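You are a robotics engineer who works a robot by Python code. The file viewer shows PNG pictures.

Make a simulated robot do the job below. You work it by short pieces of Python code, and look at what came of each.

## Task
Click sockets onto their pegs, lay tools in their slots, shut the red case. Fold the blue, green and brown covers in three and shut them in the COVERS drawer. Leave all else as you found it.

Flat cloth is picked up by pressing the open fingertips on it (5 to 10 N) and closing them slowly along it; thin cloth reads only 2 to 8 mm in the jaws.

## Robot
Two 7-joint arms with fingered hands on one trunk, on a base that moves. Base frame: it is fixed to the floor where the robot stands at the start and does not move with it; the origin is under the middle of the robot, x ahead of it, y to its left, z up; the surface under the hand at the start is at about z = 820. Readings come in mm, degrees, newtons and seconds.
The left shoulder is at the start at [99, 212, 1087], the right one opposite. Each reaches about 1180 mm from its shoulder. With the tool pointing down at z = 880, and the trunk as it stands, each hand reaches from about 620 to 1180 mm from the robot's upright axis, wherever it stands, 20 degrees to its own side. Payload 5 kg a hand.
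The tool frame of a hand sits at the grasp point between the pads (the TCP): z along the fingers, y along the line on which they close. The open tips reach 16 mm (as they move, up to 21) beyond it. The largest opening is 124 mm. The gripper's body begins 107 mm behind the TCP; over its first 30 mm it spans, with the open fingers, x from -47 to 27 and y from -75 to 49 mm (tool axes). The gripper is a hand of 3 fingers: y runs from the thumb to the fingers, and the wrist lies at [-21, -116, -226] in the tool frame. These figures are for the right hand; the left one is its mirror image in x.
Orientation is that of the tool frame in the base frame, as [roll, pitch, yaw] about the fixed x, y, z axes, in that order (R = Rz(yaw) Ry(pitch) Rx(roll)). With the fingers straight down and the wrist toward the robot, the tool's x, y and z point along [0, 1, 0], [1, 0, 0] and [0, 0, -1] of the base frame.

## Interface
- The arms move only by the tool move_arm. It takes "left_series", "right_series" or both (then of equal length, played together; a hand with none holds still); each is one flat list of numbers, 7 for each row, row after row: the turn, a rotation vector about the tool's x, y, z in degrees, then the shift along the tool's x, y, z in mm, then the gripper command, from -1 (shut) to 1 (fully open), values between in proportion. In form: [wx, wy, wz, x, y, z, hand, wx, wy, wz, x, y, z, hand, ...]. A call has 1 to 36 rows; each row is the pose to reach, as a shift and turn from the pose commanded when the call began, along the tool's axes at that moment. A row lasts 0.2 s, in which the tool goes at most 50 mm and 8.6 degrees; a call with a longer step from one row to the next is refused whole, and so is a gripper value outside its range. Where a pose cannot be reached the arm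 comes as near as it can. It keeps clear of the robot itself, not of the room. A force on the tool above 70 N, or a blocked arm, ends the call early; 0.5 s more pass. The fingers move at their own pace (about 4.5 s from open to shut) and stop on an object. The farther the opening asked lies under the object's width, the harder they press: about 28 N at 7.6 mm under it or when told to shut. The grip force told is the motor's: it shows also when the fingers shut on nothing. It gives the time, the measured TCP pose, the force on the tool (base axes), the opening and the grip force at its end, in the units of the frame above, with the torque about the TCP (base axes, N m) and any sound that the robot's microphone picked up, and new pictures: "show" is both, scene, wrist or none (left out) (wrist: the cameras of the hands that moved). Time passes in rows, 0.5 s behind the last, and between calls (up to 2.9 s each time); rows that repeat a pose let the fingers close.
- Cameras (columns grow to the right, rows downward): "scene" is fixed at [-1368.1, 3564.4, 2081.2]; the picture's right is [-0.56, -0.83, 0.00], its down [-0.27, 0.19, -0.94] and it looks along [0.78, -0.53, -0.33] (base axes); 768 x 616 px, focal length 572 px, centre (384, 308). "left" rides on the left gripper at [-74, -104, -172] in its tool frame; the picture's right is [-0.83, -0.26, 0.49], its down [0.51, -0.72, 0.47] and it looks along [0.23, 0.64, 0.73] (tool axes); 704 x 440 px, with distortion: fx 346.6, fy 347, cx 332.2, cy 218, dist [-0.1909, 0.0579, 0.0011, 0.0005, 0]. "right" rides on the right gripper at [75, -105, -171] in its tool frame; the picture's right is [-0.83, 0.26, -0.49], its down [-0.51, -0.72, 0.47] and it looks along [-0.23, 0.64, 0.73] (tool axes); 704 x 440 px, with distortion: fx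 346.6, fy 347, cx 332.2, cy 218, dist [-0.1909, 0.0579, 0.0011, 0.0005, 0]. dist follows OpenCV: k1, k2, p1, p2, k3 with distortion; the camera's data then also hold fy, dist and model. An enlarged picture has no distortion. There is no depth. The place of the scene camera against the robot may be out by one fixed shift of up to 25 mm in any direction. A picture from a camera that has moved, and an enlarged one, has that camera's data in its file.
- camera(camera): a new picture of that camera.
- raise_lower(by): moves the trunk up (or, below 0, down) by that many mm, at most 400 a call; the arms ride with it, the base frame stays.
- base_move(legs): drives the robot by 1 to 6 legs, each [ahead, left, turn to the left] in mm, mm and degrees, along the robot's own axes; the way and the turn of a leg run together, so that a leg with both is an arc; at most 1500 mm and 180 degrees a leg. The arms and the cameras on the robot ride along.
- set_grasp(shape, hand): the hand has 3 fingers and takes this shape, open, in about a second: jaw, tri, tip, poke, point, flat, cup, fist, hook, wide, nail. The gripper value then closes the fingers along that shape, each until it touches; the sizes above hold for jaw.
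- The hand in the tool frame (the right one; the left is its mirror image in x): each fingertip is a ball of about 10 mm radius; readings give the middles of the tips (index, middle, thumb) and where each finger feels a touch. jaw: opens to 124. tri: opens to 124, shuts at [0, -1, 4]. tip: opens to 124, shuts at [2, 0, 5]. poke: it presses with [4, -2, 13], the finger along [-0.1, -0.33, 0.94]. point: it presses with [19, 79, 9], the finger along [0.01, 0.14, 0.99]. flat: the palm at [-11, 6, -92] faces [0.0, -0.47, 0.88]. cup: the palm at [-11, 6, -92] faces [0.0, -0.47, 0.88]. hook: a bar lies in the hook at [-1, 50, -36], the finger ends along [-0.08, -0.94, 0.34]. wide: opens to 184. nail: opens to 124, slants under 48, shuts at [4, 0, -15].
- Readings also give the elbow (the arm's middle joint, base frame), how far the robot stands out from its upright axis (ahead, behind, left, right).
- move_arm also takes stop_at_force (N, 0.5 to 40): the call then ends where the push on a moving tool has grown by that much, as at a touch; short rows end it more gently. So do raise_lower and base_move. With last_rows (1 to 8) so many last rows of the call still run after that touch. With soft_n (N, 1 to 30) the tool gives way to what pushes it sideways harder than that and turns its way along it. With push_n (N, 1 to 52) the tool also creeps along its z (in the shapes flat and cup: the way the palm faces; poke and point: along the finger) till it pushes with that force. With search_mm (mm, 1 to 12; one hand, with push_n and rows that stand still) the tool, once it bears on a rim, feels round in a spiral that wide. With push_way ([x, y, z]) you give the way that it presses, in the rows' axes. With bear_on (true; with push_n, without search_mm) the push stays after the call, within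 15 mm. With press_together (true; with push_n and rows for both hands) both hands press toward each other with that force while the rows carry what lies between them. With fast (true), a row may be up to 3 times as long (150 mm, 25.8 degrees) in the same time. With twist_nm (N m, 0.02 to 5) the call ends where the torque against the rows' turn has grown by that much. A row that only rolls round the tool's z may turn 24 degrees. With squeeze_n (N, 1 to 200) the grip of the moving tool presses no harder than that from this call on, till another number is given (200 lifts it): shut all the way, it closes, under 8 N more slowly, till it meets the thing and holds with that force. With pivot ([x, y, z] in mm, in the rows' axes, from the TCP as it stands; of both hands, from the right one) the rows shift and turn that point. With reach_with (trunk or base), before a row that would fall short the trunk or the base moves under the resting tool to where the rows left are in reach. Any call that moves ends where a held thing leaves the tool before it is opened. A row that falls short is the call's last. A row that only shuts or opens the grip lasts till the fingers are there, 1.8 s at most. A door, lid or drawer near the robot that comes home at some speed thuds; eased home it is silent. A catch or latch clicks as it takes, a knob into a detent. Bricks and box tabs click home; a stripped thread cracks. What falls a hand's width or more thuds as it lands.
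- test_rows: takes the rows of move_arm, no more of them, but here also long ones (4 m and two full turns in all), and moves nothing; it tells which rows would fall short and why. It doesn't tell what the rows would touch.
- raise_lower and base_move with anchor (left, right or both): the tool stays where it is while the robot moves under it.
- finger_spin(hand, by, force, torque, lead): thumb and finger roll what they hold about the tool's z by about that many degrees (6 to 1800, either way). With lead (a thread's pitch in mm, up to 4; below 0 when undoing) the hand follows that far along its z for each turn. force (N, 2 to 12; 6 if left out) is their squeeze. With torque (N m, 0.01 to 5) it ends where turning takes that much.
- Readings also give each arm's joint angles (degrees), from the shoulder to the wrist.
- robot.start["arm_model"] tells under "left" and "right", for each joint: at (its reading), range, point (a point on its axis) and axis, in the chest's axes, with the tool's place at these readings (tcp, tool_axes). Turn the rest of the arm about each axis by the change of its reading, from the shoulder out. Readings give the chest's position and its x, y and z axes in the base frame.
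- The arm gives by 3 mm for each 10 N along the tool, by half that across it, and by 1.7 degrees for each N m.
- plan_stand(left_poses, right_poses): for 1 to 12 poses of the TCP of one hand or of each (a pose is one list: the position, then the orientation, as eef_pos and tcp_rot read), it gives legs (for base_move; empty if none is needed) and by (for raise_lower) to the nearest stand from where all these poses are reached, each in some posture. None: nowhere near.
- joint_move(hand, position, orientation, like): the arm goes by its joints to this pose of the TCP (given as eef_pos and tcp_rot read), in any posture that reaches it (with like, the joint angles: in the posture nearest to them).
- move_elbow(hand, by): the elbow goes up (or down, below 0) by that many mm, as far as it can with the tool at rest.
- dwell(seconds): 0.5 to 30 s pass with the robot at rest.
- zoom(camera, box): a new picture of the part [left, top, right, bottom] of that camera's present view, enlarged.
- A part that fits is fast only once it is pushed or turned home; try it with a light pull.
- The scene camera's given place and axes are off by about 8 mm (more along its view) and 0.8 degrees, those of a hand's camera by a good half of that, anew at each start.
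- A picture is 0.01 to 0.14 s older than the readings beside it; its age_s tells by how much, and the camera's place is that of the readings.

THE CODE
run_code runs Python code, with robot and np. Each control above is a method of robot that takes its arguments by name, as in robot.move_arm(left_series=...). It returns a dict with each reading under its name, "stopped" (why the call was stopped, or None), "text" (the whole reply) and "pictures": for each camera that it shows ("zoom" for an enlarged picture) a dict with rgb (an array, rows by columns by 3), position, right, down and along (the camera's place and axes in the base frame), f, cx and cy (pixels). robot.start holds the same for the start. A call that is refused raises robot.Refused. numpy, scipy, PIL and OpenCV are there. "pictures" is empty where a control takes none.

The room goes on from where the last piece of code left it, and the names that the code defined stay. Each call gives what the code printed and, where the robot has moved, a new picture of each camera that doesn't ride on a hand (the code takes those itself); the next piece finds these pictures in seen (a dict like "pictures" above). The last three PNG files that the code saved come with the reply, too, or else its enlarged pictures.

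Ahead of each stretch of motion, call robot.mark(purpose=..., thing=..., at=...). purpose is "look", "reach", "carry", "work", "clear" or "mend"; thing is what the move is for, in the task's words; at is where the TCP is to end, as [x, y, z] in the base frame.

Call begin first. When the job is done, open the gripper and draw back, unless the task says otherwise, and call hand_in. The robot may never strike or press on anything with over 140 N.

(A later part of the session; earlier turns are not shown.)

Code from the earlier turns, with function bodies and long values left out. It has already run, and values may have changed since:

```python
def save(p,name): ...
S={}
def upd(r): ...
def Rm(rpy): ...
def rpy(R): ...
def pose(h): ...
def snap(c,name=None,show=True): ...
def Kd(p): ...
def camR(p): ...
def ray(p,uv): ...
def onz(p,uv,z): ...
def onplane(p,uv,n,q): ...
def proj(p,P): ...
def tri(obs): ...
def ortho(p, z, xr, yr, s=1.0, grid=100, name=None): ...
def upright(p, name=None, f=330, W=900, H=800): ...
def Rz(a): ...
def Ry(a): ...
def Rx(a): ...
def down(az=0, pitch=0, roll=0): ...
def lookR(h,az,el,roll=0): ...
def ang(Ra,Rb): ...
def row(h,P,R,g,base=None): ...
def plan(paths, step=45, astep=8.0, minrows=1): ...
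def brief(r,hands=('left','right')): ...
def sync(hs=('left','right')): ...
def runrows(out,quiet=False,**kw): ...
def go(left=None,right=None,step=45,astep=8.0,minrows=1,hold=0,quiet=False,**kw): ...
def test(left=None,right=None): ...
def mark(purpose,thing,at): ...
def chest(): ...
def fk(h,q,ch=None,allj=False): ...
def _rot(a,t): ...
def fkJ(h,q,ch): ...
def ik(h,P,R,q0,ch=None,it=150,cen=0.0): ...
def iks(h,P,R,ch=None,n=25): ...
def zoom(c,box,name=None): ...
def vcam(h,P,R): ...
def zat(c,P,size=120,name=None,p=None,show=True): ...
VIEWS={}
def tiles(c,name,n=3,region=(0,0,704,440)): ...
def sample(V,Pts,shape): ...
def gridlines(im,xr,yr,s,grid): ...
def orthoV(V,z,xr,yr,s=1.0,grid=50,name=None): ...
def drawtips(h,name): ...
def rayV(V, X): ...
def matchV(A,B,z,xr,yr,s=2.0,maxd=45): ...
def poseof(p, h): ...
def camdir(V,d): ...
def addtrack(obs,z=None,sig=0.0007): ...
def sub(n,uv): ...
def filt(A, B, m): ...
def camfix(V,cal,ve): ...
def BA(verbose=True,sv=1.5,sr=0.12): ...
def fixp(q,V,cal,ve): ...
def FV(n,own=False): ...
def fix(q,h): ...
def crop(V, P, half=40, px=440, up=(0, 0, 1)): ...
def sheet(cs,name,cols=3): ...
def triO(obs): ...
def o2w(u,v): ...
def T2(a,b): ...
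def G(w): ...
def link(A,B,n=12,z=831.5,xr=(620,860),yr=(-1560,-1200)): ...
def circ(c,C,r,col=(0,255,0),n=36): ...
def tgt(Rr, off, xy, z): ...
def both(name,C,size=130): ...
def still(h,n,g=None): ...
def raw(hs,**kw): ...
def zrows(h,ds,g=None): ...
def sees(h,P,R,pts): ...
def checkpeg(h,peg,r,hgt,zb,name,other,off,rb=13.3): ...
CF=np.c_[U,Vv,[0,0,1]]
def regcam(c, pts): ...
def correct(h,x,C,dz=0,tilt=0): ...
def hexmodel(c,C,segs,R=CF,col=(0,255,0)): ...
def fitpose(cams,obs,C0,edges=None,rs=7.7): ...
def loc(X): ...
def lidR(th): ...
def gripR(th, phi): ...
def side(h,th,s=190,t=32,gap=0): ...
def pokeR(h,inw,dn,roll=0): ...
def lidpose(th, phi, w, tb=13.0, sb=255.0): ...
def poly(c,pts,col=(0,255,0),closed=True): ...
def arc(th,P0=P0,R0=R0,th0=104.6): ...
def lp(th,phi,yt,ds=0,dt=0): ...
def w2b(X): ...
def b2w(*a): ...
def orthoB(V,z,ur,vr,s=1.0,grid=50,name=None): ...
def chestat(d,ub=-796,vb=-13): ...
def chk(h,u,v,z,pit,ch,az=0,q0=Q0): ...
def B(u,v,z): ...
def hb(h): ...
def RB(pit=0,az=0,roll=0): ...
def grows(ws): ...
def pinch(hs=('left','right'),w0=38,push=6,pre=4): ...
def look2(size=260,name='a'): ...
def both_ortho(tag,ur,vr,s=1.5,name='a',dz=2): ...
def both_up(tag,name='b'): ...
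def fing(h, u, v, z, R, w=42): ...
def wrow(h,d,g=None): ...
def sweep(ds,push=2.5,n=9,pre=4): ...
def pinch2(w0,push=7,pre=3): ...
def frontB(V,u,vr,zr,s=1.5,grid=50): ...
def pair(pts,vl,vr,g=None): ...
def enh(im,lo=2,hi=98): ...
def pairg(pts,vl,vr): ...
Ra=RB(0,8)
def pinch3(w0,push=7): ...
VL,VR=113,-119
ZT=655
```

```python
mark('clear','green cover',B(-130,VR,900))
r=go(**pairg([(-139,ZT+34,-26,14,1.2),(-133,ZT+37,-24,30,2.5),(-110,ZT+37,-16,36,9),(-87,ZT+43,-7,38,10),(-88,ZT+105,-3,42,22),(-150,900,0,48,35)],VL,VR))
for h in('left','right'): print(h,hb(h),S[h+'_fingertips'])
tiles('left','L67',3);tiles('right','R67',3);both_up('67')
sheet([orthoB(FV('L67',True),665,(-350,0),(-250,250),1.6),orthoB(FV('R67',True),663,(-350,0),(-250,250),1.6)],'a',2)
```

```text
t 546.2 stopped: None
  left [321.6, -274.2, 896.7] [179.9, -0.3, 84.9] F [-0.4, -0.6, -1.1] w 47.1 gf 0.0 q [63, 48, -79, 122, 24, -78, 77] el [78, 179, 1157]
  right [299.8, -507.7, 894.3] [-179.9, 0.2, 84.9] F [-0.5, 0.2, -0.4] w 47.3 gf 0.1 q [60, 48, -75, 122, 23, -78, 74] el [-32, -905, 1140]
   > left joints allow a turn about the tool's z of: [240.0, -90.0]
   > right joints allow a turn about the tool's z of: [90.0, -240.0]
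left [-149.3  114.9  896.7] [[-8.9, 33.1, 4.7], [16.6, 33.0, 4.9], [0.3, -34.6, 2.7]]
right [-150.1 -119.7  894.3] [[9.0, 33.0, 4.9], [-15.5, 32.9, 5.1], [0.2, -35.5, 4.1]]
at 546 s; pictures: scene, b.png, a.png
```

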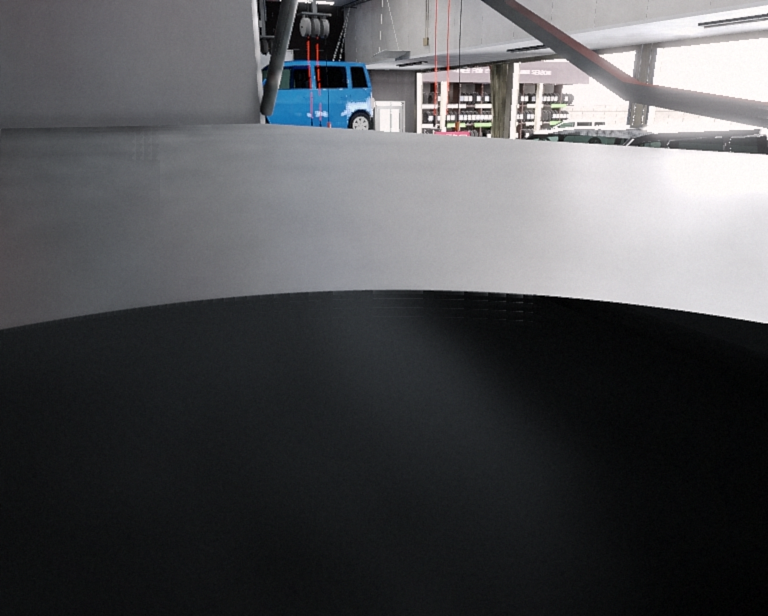

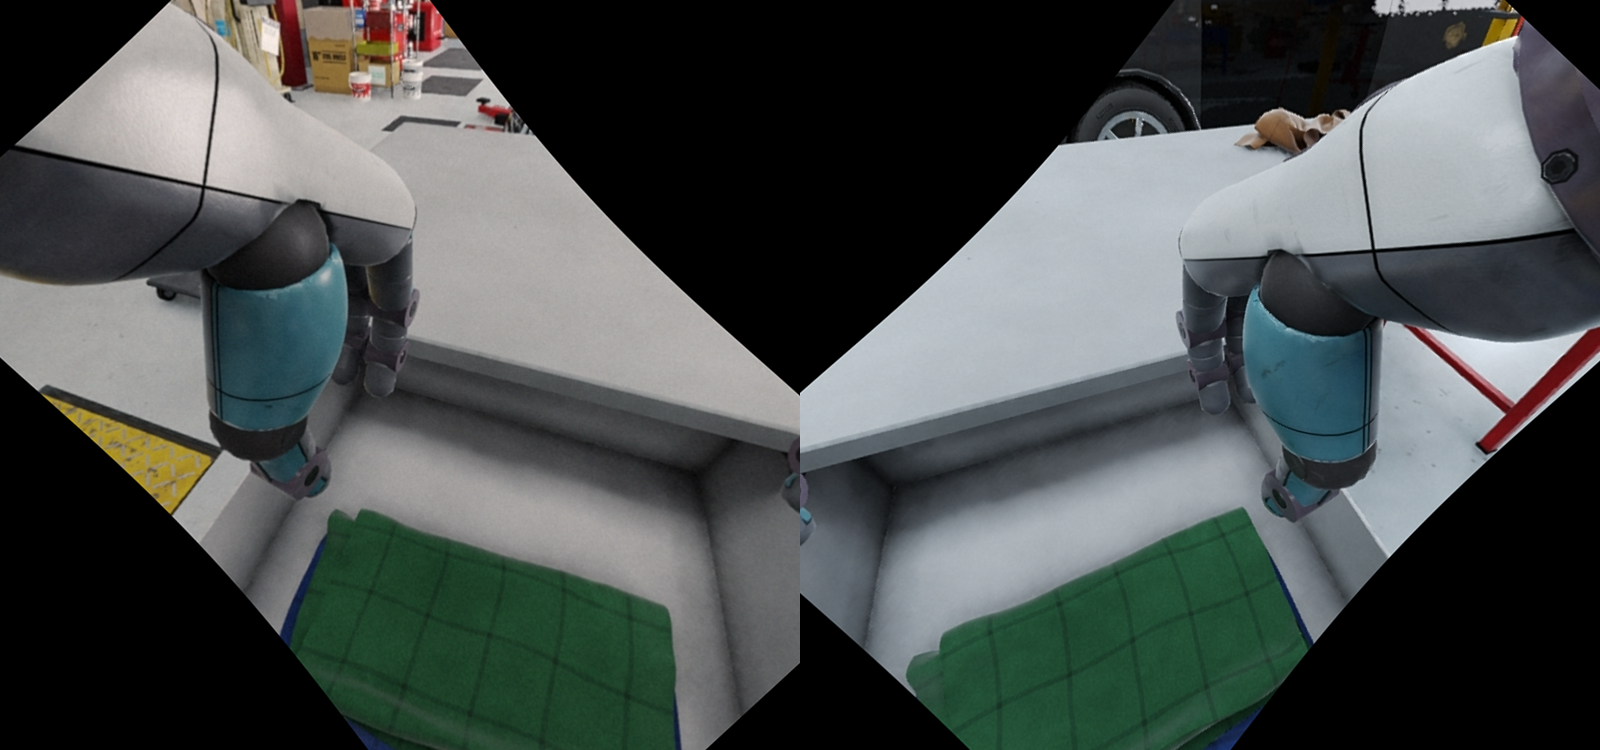

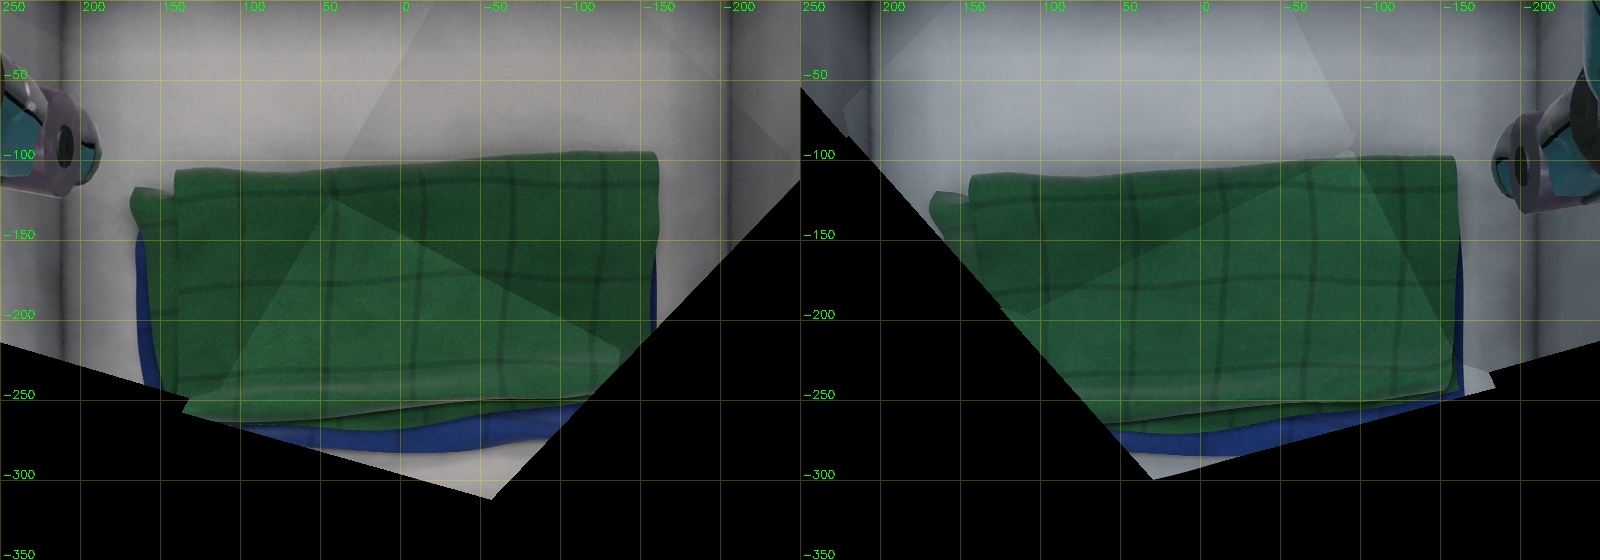

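```python
mark('reach','brown cover',B(330,-420,1000))
r=upd(robot.base_move(legs=[[30,-380,0],[270,-165,0]]));brief(r);sync()
print(hb('left'),hb('right'),w2b(np.array(S['robot x, y, heading'][:2])),S['robot x, y, heading'])
tiles('left','L68',3);tiles('right','R68',3);both_up('68')
sheet([crop(FV('L68',True),B(520,-570,840),200,800),crop(FV('R68',True),B(520,-570,840),200,800)],'a',2)
```

```text
t 552.4 stopped: None
  left [570.5, -838.5, 896.7] [179.9, -0.3, 85.0] F [-0.6, -0.5, -1.3] w 47.1 gf 0.0 q [63, 48, -79, 122, 24, -78, 77] el [327, -386, 1157]
  right [549.0, -1072.1, 894.6] [-179.9, 0.3, 85.0] F [-0.2, 0.4, -0.6] w 47.3 gf 0.2 q [60, 48, -75, 122, 23, -78, 74] el [218, -1470, 1141]
[ 149.2 -424.8  896.7] [ 148.8 -659.4  894.6] [-428.1 -537.3] [-14.6, -898.7, -5.2]
at 552 s; pictures: scene, b.png, a.png
```

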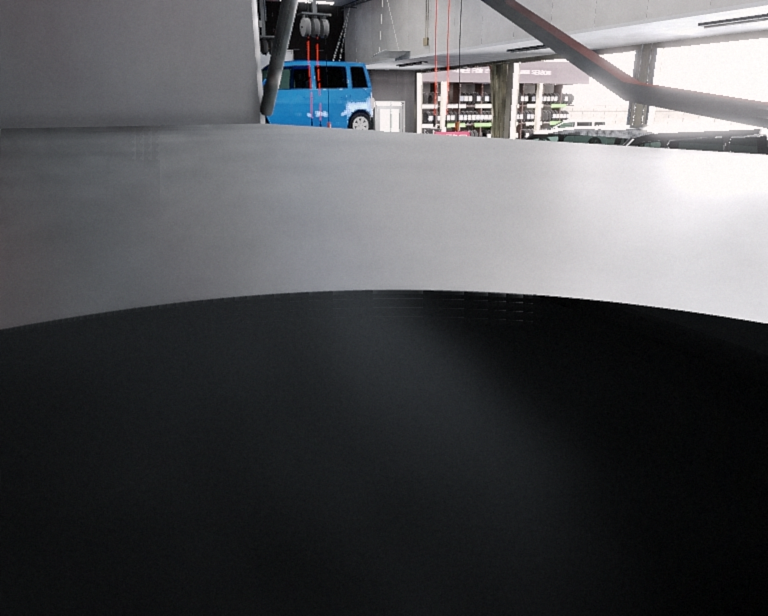

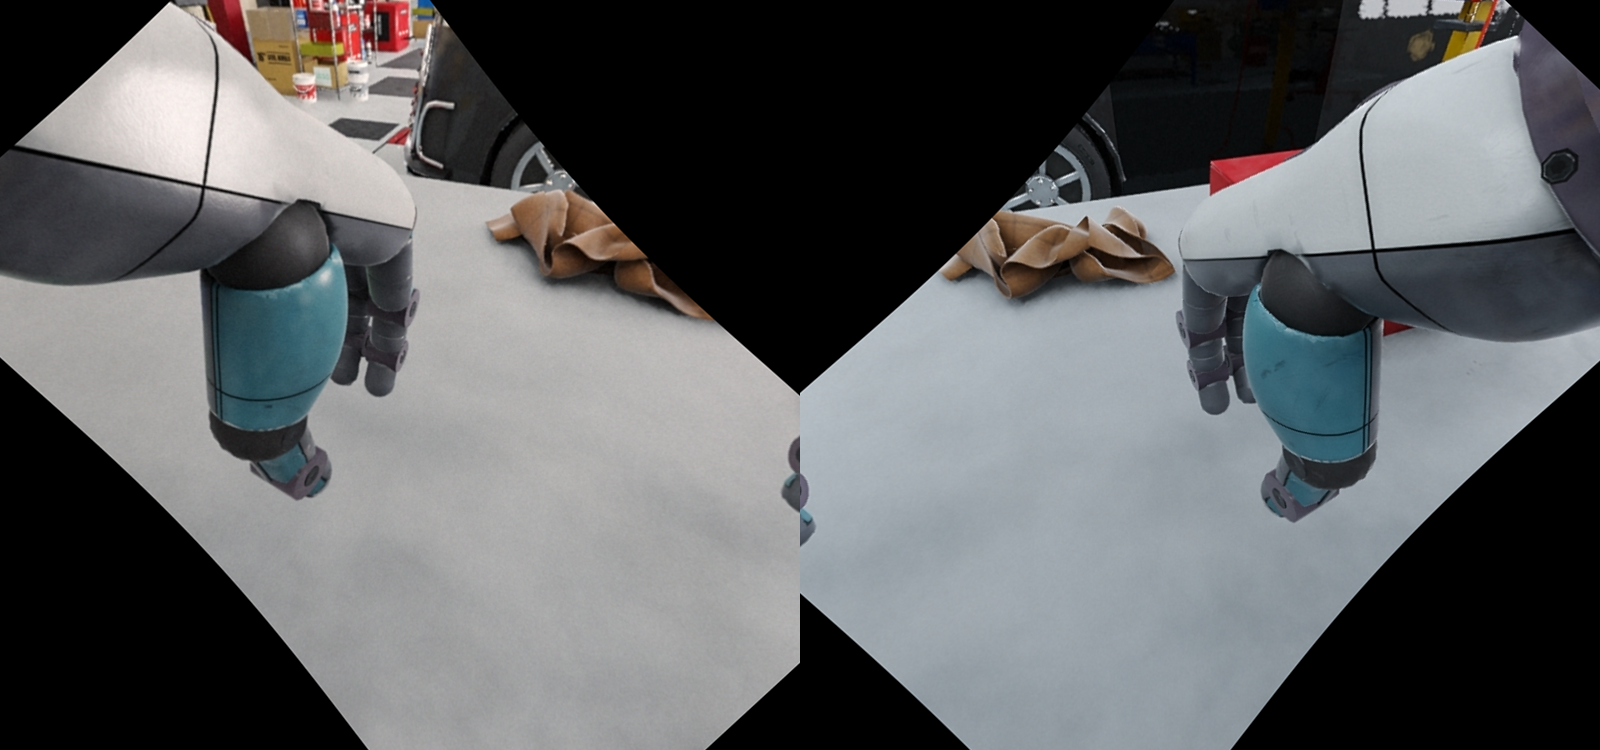

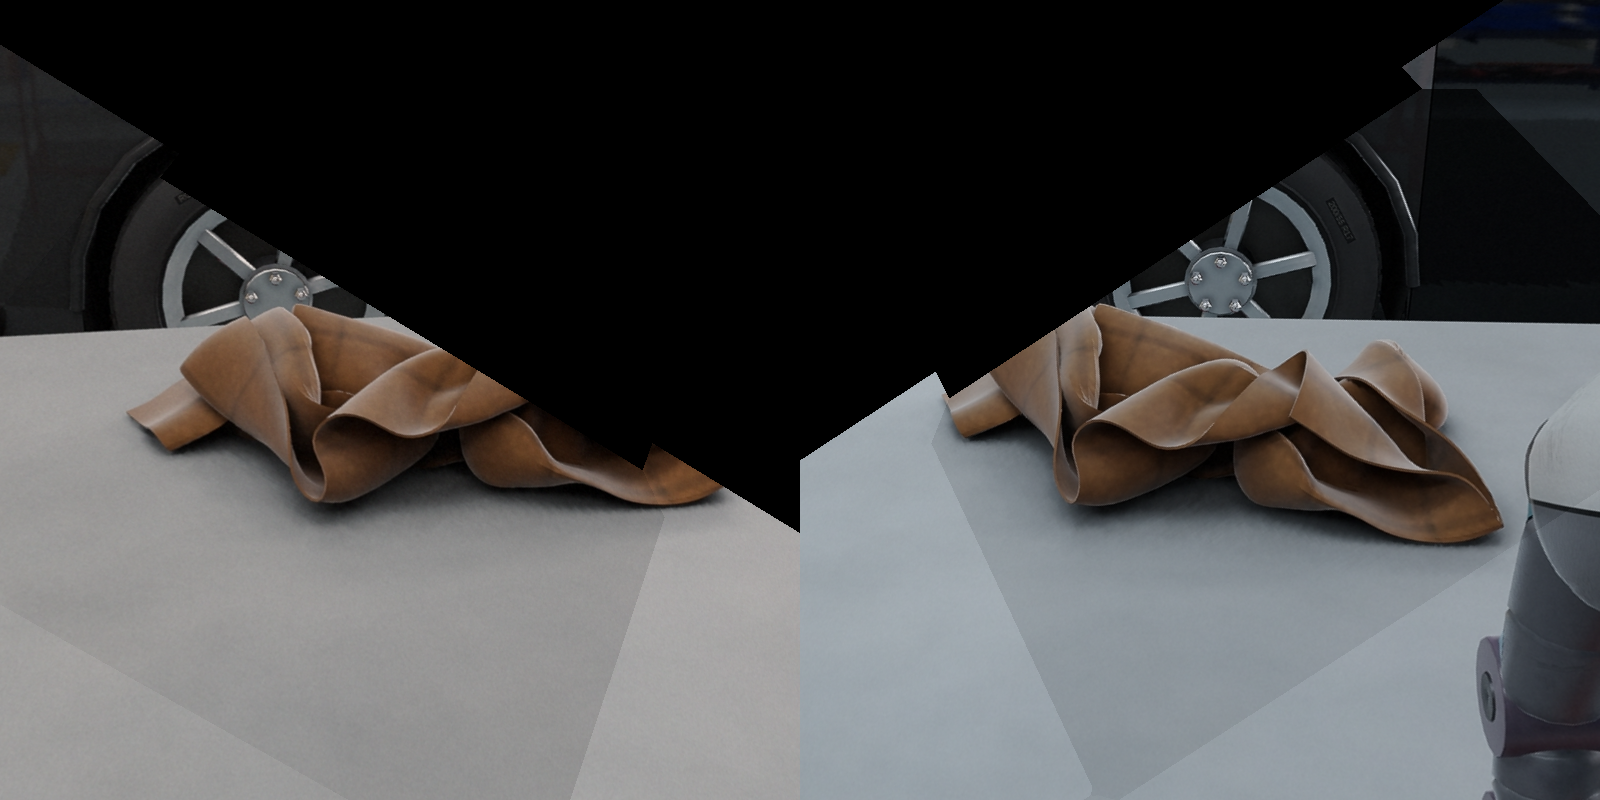

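```python
r=go(left=[(B(280,-410,965),RB(0),G(48),40),(B(430,-405,975),RB(0),G(48),40)],right=[(B(280,-670,965),RB(0),G(48),40),(B(430,-690,975),RB(0),G(48),40)])
tiles('left','L69',4);tiles('right','R69',4)
sheet([crop(FV('L69',True),B(520,-570,840),185,900),crop(FV('R69',True),B(520,-570,840),185,900)],'a',2)
sheet([orthoB(FV('L69',True),845,(380,690),(-770,-390),2.3),orthoB(FV('R69',True),843,(380,690),(-770,-390),2.3)],'b',2)
```

```text
t 555.3 stopped: None
  left [853.1, -843.6, 973.0] [-180.0, 0.0, 84.9] F [-0.6, -0.4, -1.0] w 47.1 gf 0.1 q [78, 33, -74, 81, 43, -65, 51] el [431, -495, 1209]
  right [827.4, -1128.5, 972.6] [-179.8, 0.1, 85.0] F [-0.4, 0.1, -0.6] w 47.3 gf 0.1 q [76, 34, -69, 81, 42, -66, 48] el [343, -1386, 1195]
   > left joints allow a turn about the tool's z of: [110.0, -120.0]
   > right joints allow a turn about the tool's z of: [120.0, -110.0]
at 555 s; pictures: scene, a.png, b.png
```

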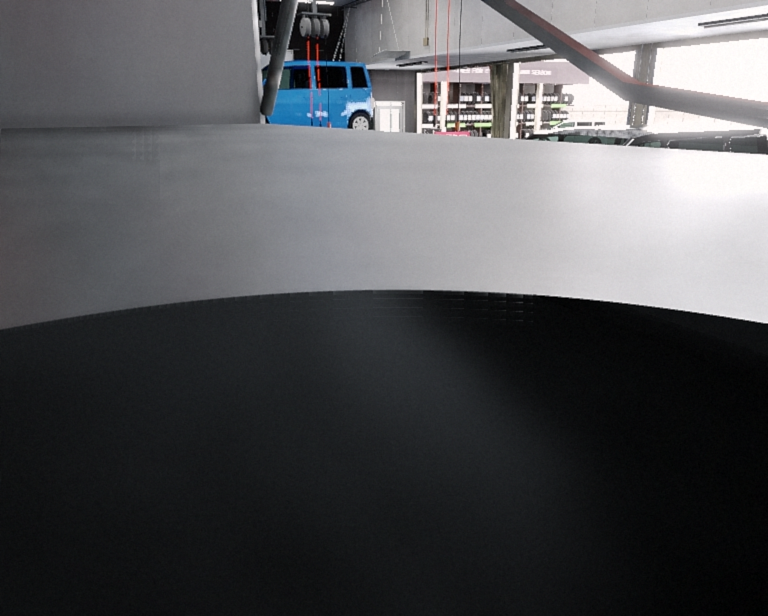

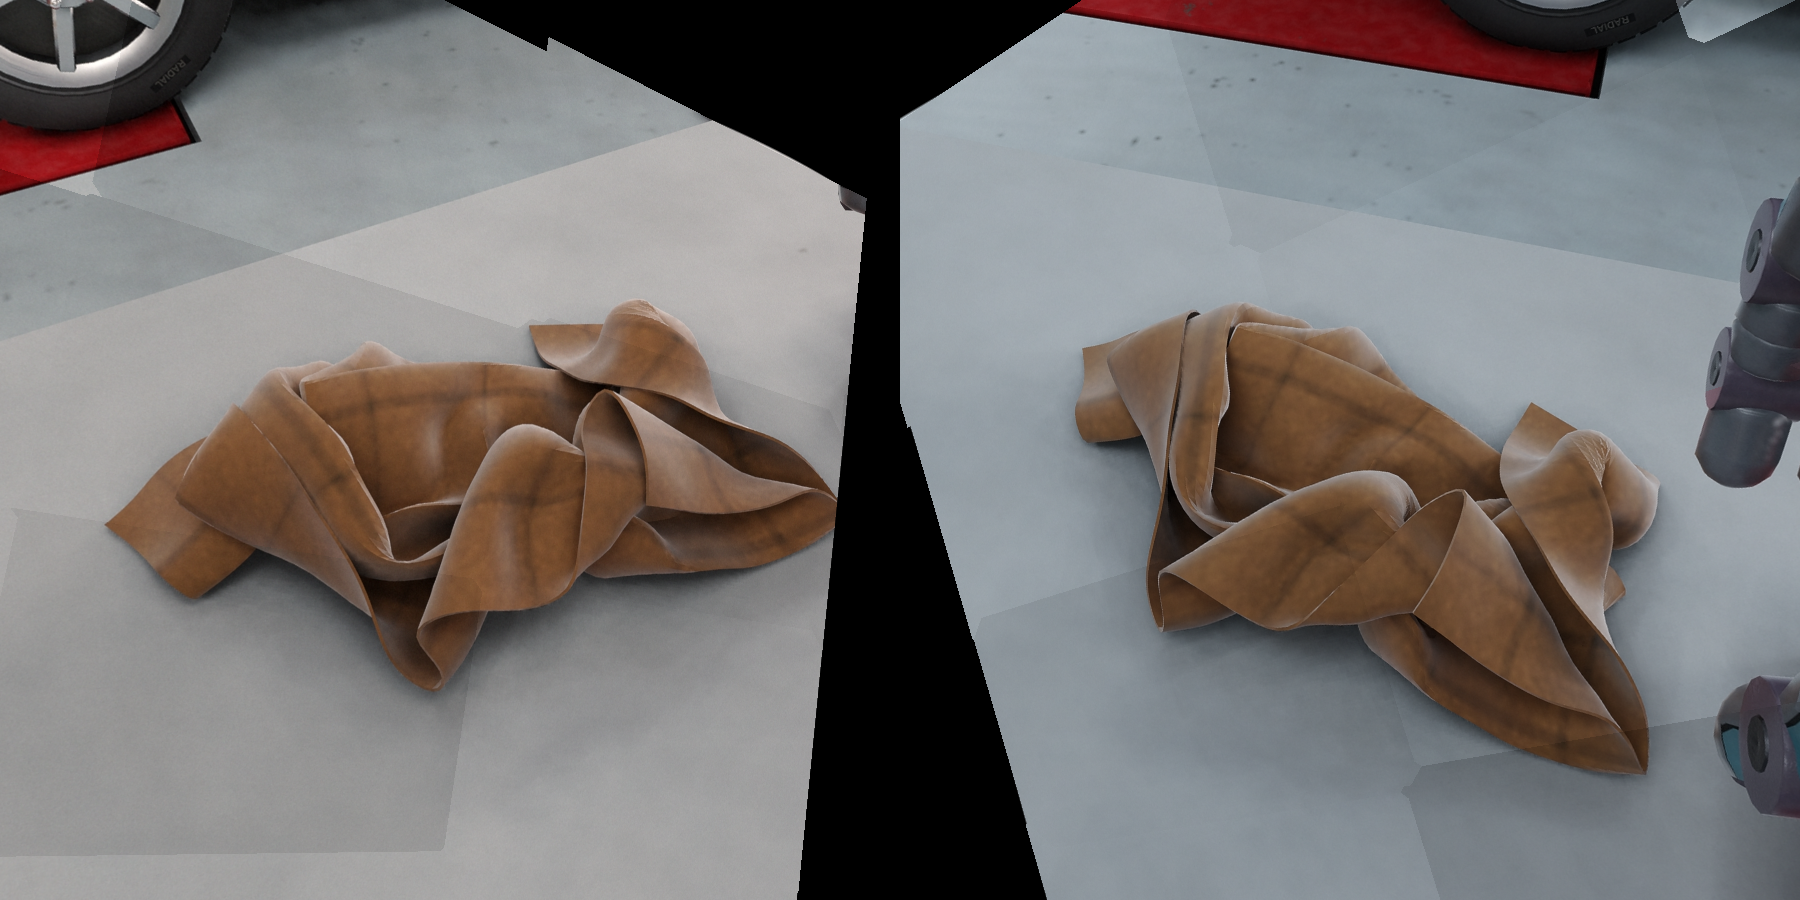

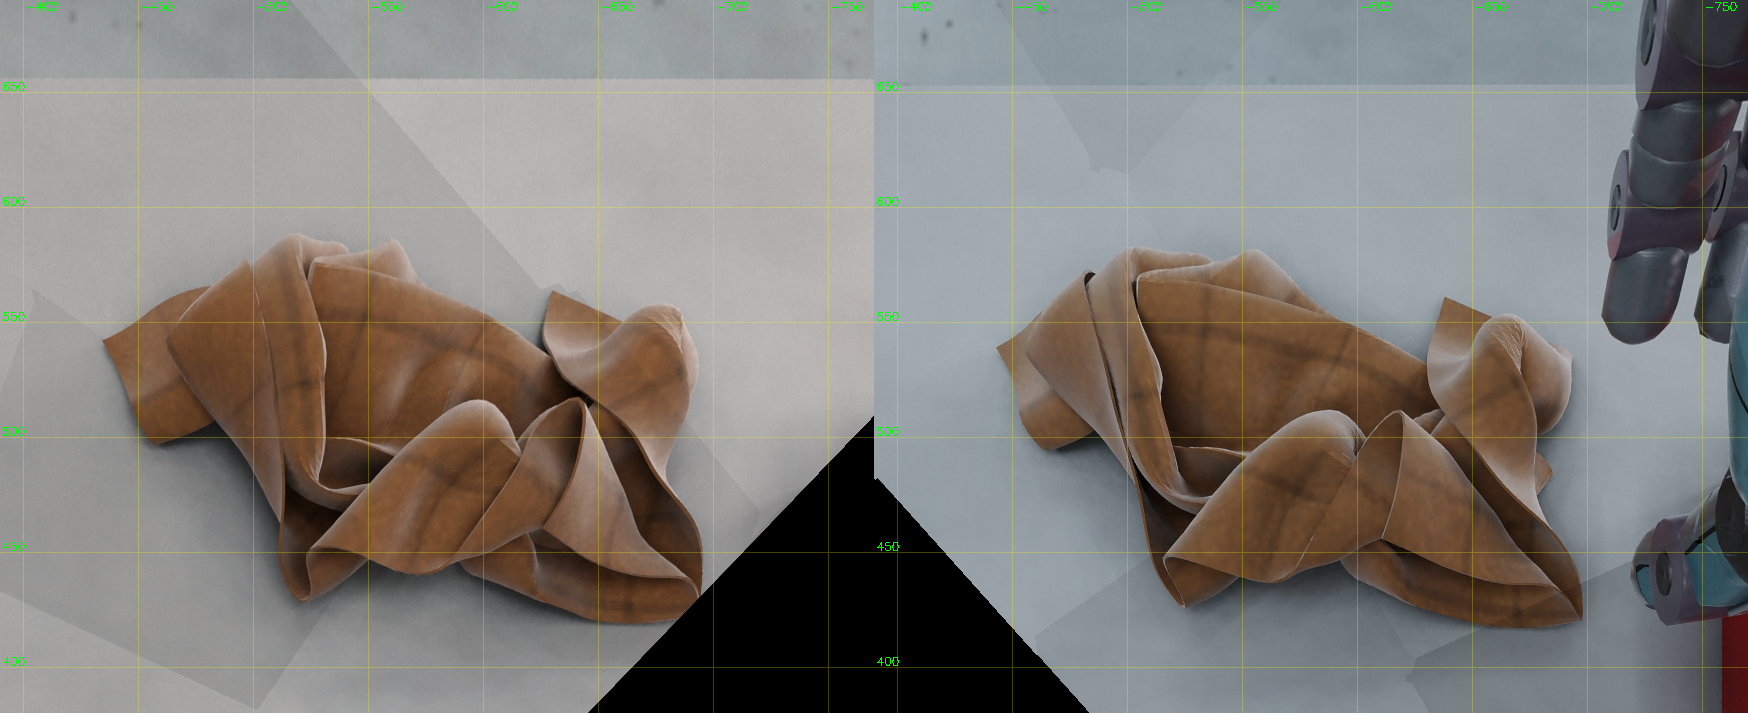

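```python
def zcrop(h,P,half,px=900,size=None):
    p=fix(snap(h),h);d=np.linalg.norm(np.array(P)-p['position']);size=size or max(118,int(347*2*half/d*2.0))
    raw_p=snap(h);u,v=proj(p,P)[0];w=size;hh=size*0.625
    T=[]
    for dv in(-0.45,0.45):
        uu=np.clip(u,w/2,704-w/2);vv=np.clip(v+dv*hh,hh/2,440-hh/2)
        T.append(fix(robot.zoom(camera=h,box=[int(uu-w/2),int(vv-hh/2),int(uu+w/2),int(vv+hh/2)])['pictures']['zoom'],h))
    return crop(dict(p=p,T=T),P,half,px)
def bright(c,g=0.7):
    return dict(c,rgb=(255*(c['rgb']/255.)**g).astype(np.uint8))
c1=zcrop('right',B(465,-665,835),70);c2=zcrop('left',B(470,-655,835),70)
sheet([bright(c2),bright(c1)],'a',2)
c3=zcrop('right',B(520,-490,845),80);c4=zcrop('left',B(520,-490,845),80)
sheet([bright(c4),bright(c3)],'b',2)
```

```text
at 555 s; pictures: a.png, b.png
```

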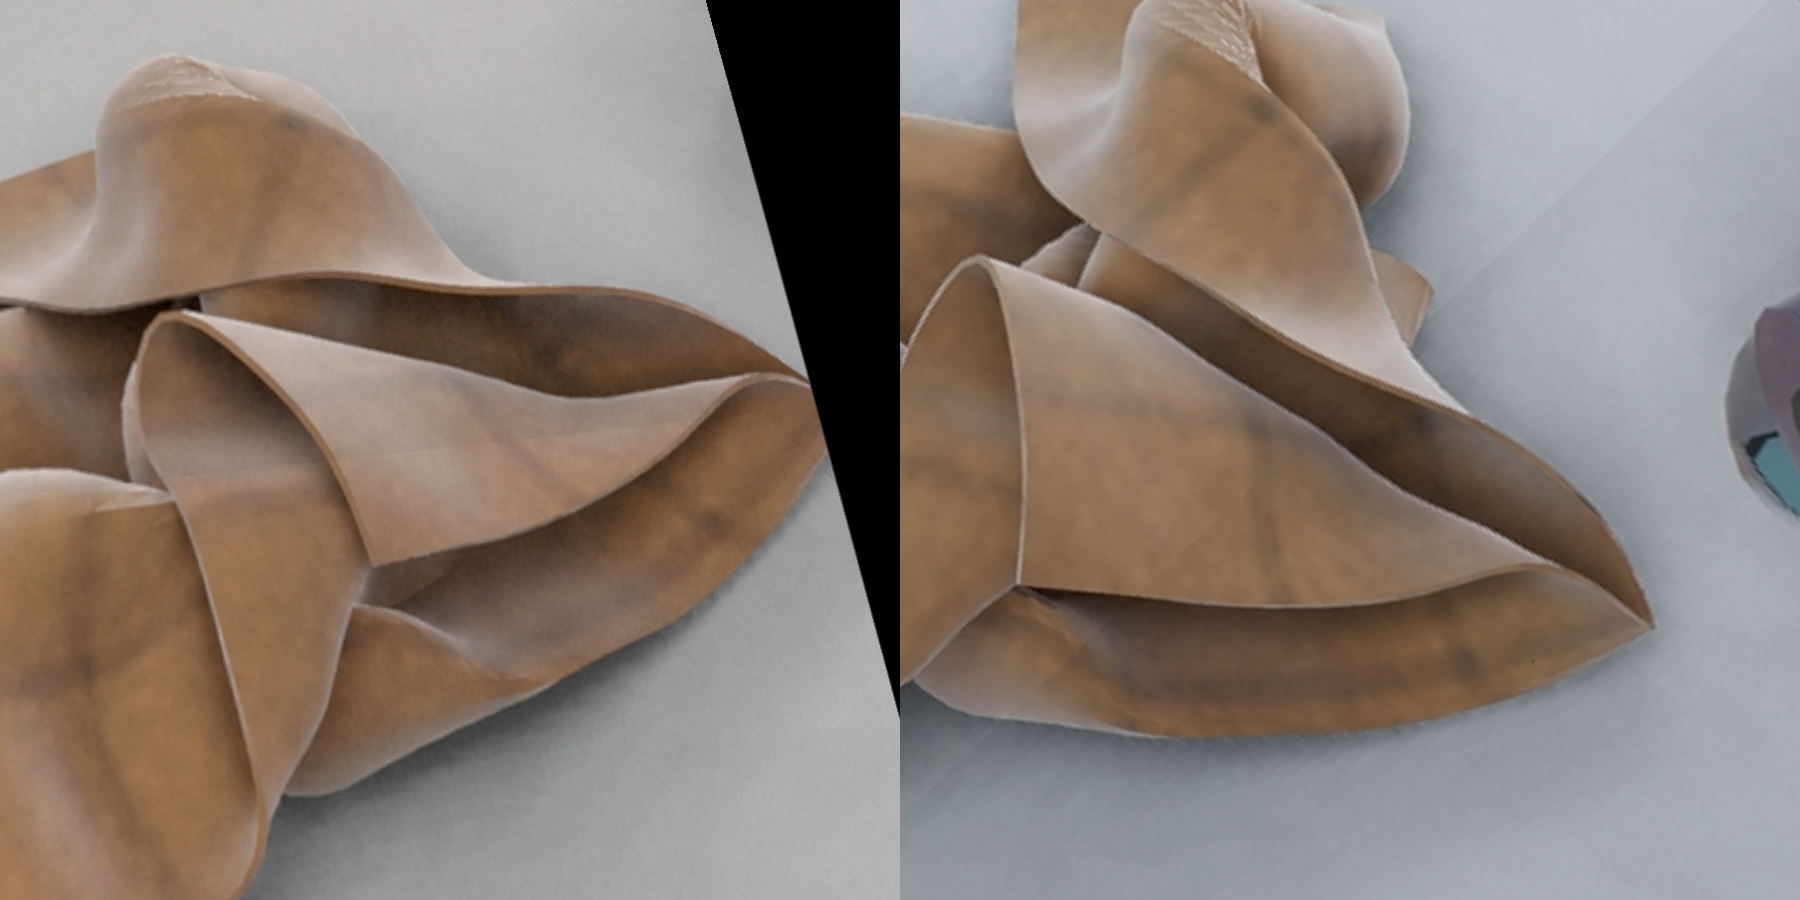

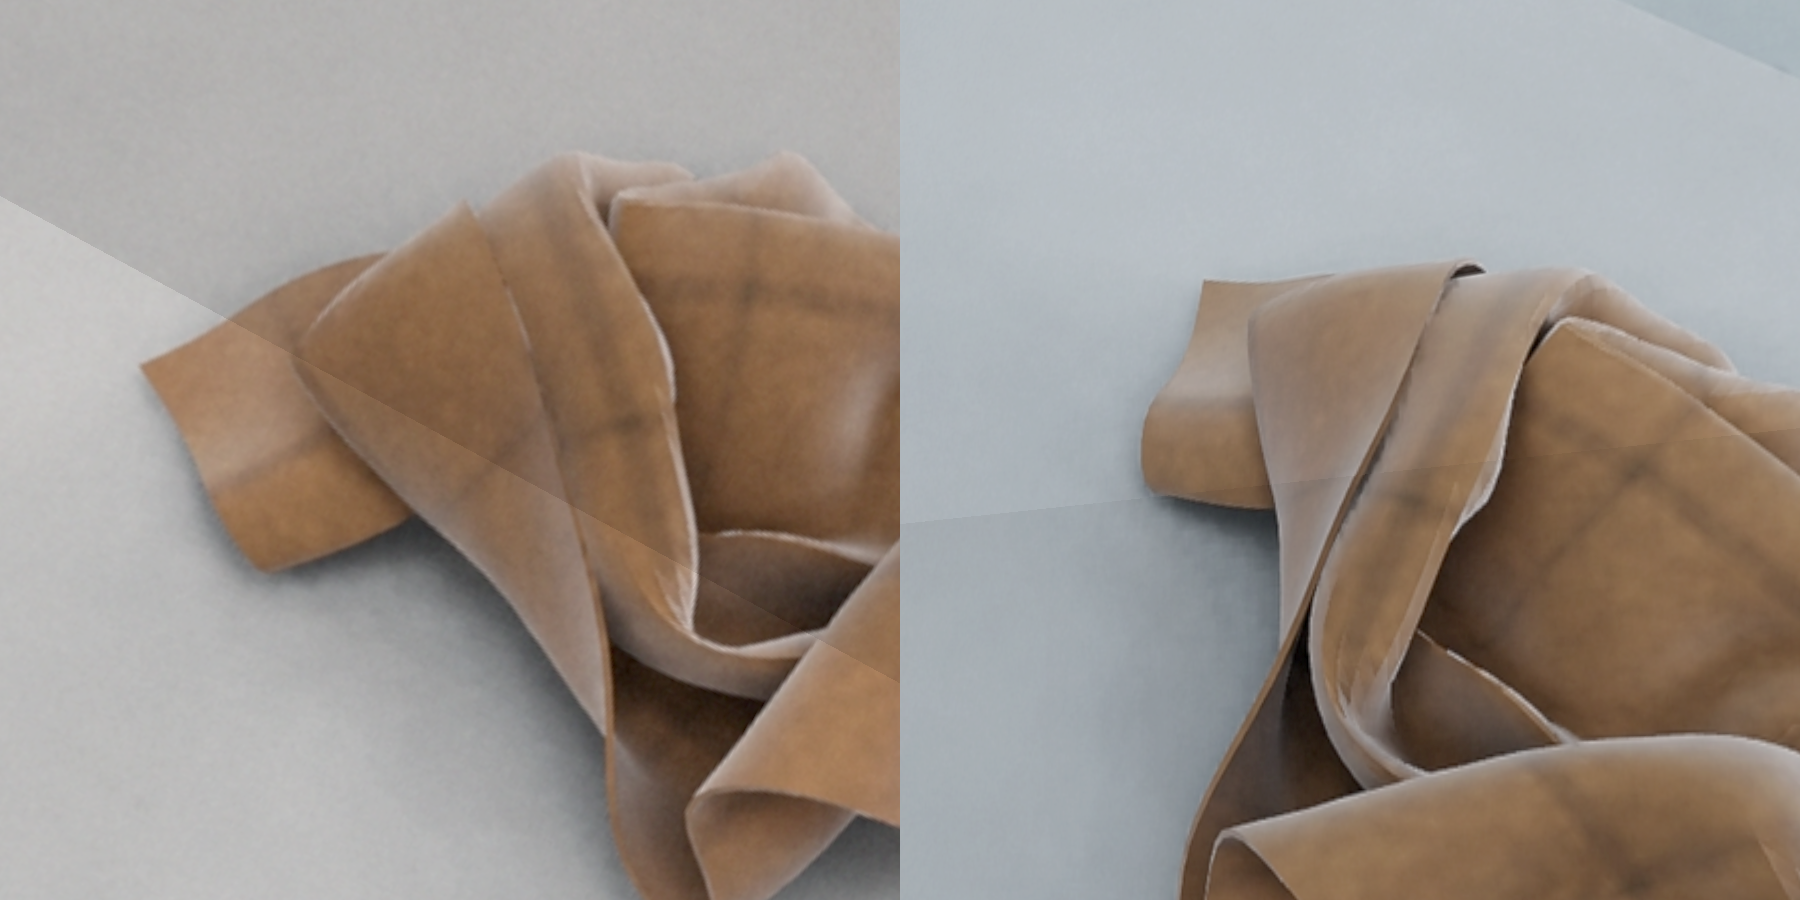

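```python
aL=crop(FV('L69',True),B(520,-570,840),185,900);aR=crop(FV('R69',True),B(520,-570,840),185,900);a8=crop(FV('R68',True),B(520,-570,840),200,800)
def T(nm,*obs):
    X,e=tri(list(obs));print(nm,w2b(X).round(1),e);return w2b(X)
pC=T('C',(c2,(375,565)),(c1,(118,583)));T('C3',(c2,(375,565)),(c1,(118,583)),(a8,(490,417)))
T('apex',(c2,(178,313)),(c1,(80,257)),(a8,(503,351)))
T('grid x',(c2,(492,425)),(c1,(352,420)))
T('edge grid',(c2,(578,508)),(c1,(378,606)))
T('edge top',(c2,(755,374)),(c1,(632,565)),(a8,(628,470)))
T('tip',(c1,(752,627)),(a8,(702,526)))
T('B',(aL,(530,324)),(aR,(632,403)))
T('A',(aL,(106,524)),(aR,(183,347)))
T('under1',(c2,(355,605)),(c1,(112,592)))
T('under dot',(c2,(712,523)),(c1,(565,660)))
T('roll near',(c2,(262,830)),(aR,(395,627)))
c5=crop(FV('R68',True),B(455,-640,850),75,900);c6=crop(FV('R65',True),B(455,-640,850),90,900)
sheet([bright(c5),bright(c6)],'a',2)
```

```text
C [ 445.5 -611.5  873.6] [1.9, 1.9]
C3 [ 447.  -612.   869.3] [2.7, 1.7, 1.2]
apex [ 489.  -619.4  882.4] [2.9, 1.0, 2.0]
grid x [ 460.5 -649.6  858.3] [3.0, 3.0]
edge grid [ 437.  -644.8  858.2] [1.5, 1.5]
edge top [ 431.4 -676.3  856.5] [4.7, 4.6, 8.7]
tip [ 424.6 -700.3  830.3] [0.0, 0.0]
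B [ 575.1 -639.2  827.8] [2.3, 2.3]
A [ 553.6 -432.5  826. ] [1.8, 1.8]
under1 [ 448.5 -610.1  863.3] [1.6, 1.6]
under dot [ 429.7 -671.2  831.7] [1.6, 1.6]
roll near [ 432.8 -574.9  868.8] [2.2, 2.2]
at 555 s; pictures: a.png
```

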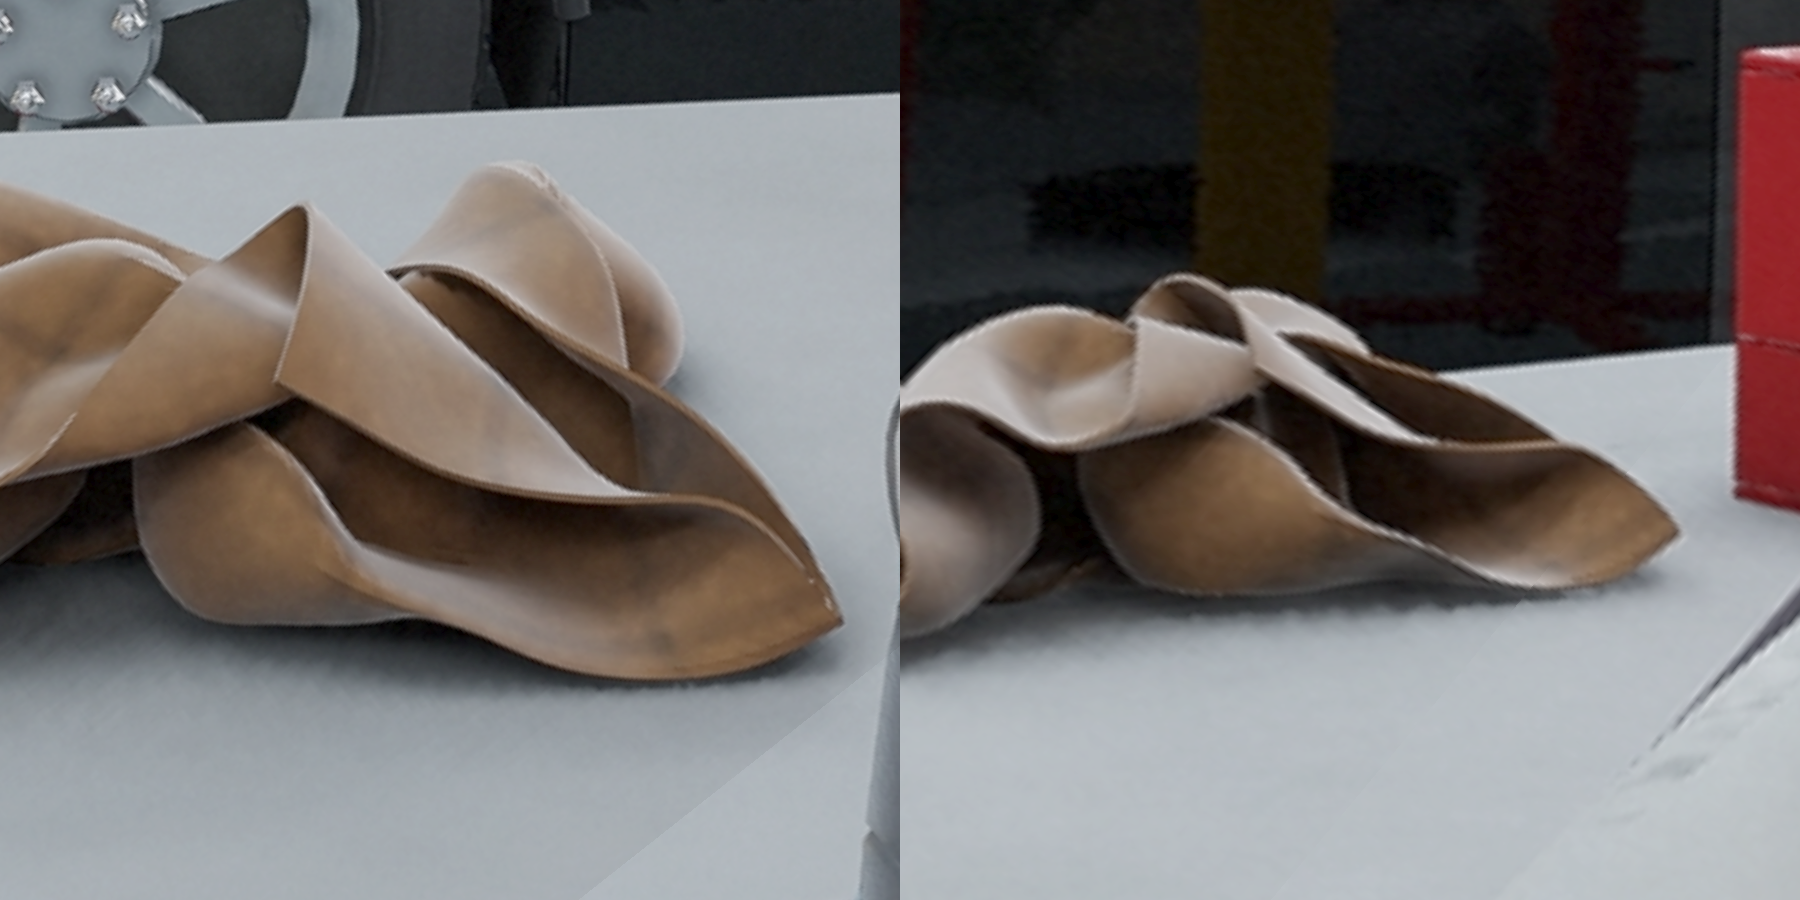

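```python
Rc=RB(54,-10,0)
print(Rc.round(2))
Pg=B(460,-641,864);dh=CF@np.array([np.cos(np.radians(-10)),np.sin(np.radians(-10)),0])
camo=np.array([-74,-104,-172]);print('cam',w2b(Pg+Rc@camo),'wrist',w2b(Pg+Rc@np.array([21,-116,-226])))
L=[(B(385,-500,955),RB(25,-5),G(42),35),(B(385,-605,890),RB(48,-10),G(34),28),(Pg-dh*62,Rc,G(34),15)]
Rr=[(B(360,-770,1010),RB(0),G(48),35),(B(260,-830,1030),RB(0),G(48),35)]
t=test(left=[(w[0],w[1]) for w in L]+[(Pg,Rc)],right=[(w[0],w[1]) for w in Rr]+[(Rr[-1][0],Rr[-1][1])]*2)
print(chk('left',460,-641,864,54,chest(),-10))
```

```text
[[ 0.3  0.6  0.8]
 [ 1.  -0.1 -0.2]
 [ 0.   0.8 -0.6]]
cam [ 249.9 -679.1  881. ] wrist [ 216.4 -576.7  903. ]
every row is in reach
left fingertips at the last pose, as now bent (base frame): [[881.0, -1096.0, 888.0], [889.0, -1073.0, 888.0], [844.0, -1077.0, 834.0]]
right fingertips at the last pose, as now bent (base frame): [[679.0, -1246.0, 1024.0], [677.0, -1271.0, 1024.0], [610.0, -1249.0, 1025.0]]
(31, 990)
at 555 s; pictures: scene
```

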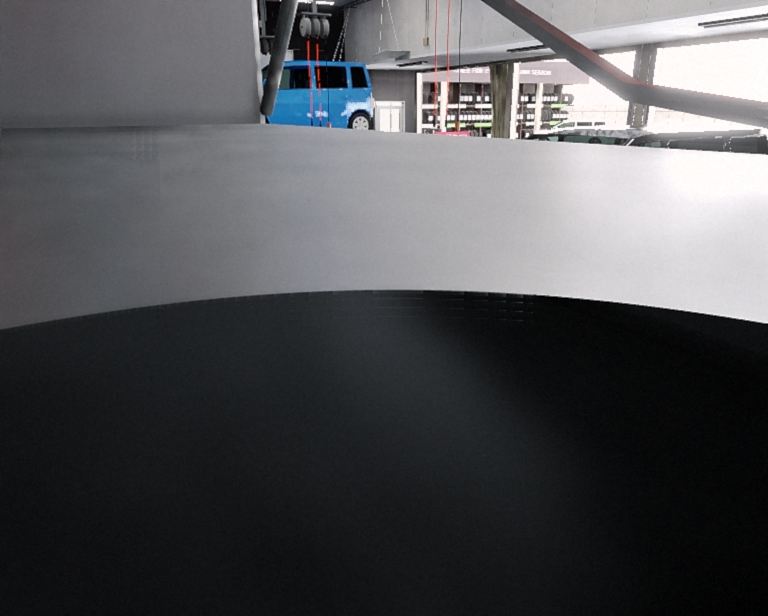

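```python
V=VIEWS['L68'];u8=upright(FV('L68',True)['p'],f=380,W=800,H=750);P0,R0=V['pose']
for nm,uv in(('disc',(311,474)),('disc low',(305,497)),('index dip disc',(404,357)),('ring low',(262,460)),('knuckle outer',(270,485))):
    for x in(-15,0,10):
        X=onplane(u8,uv,R0[:,0],P0+R0[:,0]*x);print(nm,x,(R0.T@(X-P0)).round(0),end=' | ')
    print()
c=crop(FV('L47',True),B(-45,-3,725),90,900);save(bright(c),'a.png')
```

```text
disc -15 [-15. -48. -31.] | disc 0 [  0. -34.   5.] | disc 10 [ 10. -24.  29.] | 
disc low -15 [-15. -55. -24.] | disc low 0 [ -0. -42.  13.] | disc low 10 [ 10. -34.  38.] | 
index dip disc -15 [-15.  62.   6.] | index dip disc 0 [  0. 105.  52.] | index dip disc 10 [ 10. 134.  82.] | 
ring low -15 [-15. -65. -68.] | ring low 0 [  0. -54. -42.] | ring low 10 [ 10. -47. -25.] | 
knuckle outer -15 [-15. -66. -55.] | knuckle outer 0 [  0. -56. -26.] | knuckle outer 10 [ 10. -50.  -6.] |
at 555 s; pictures: a.png
```

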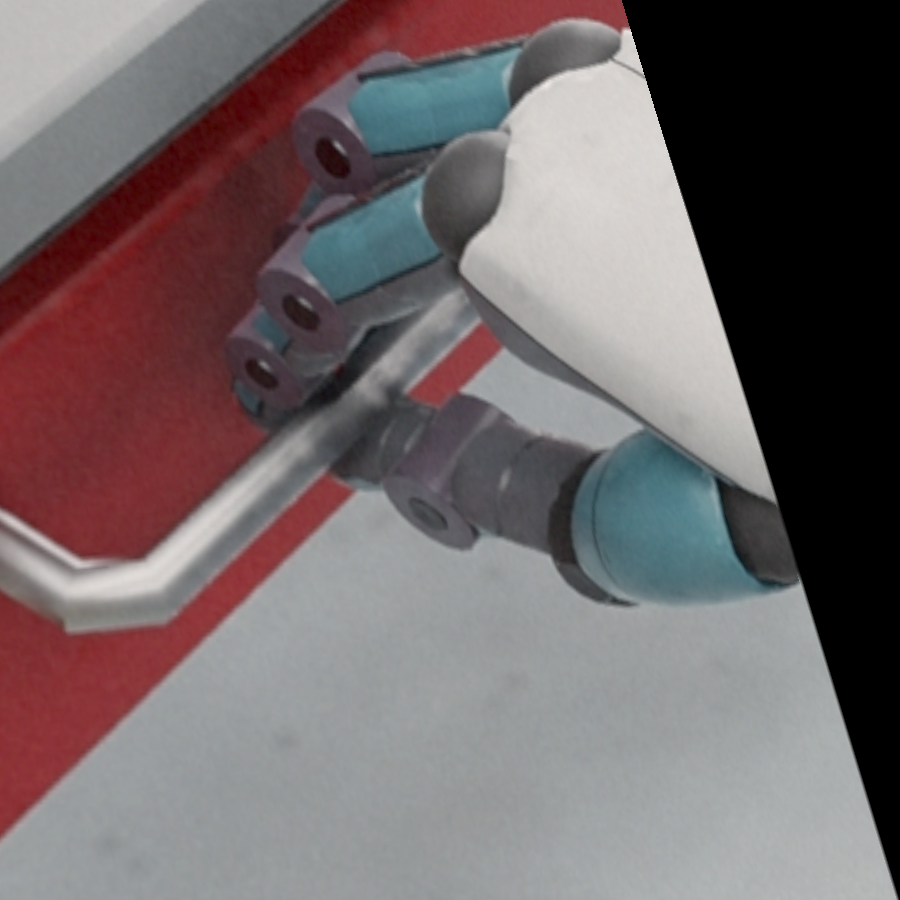

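```python
mark('reach','brown cover',Pg)
r=go(left=L,right=Rr)
print(hb('left'),hb('right'),S['left_fingertips'])
cl=zcrop('left',B(440,-638,855),70);cr=zcrop('right',B(430,-638,855),80)
sheet([bright(cl),bright(cr)],'a',2)
for nm,c in(('l',cl),('r',cr)):
    print(nm,proj(c,[B(447,-612,870),B(437,-645,856),Pg+Rc@np.array([0,-28,3]),Pg+Rc@np.array([-9,27,5]),Pg+Rc@np.array([16,27,5])]).round())
```

```text
t 558.9 stopped: None
  left [801.7, -1066.1, 864.5] [126.1, -0.1, 74.8] F [-2.0, -0.2, -1.0] w 35.1 gf 0.1 q [53, 18, -76, 76, -56, -50, 108] el [351, -611, 1025]
  right [645.4, -1253.5, 1028.7] [-179.8, 0.0, 84.9] F [-0.6, 0.1, -0.5] w 47.3 gf 0.0 q [70, 61, -65, 112, 47, -69, 52] el [179, -1536, 1240]
   > left joints allow a turn about the tool's z of: [310.0, -160.0]
   > right joints allow a turn about the tool's z of: [120.0, -210.0]
[ 399.9 -630.7  864.5] [ 261.1 -831.4 1028.7] [[-8.6, 26.3, 5.5], [16.2, 26.5, 4.8], [0.1, -27.9, 3.2]]
l [[295. 351.]
 [493. 446.]
 [458. 542.]
 [562. 273.]
 [427. 273.]]
r [[358. 285.]
 [502. 432.]
 [489. 444.]
 [640. 190.]
 [523. 136.]]
at 559 s; pictures: scene, a.png
```

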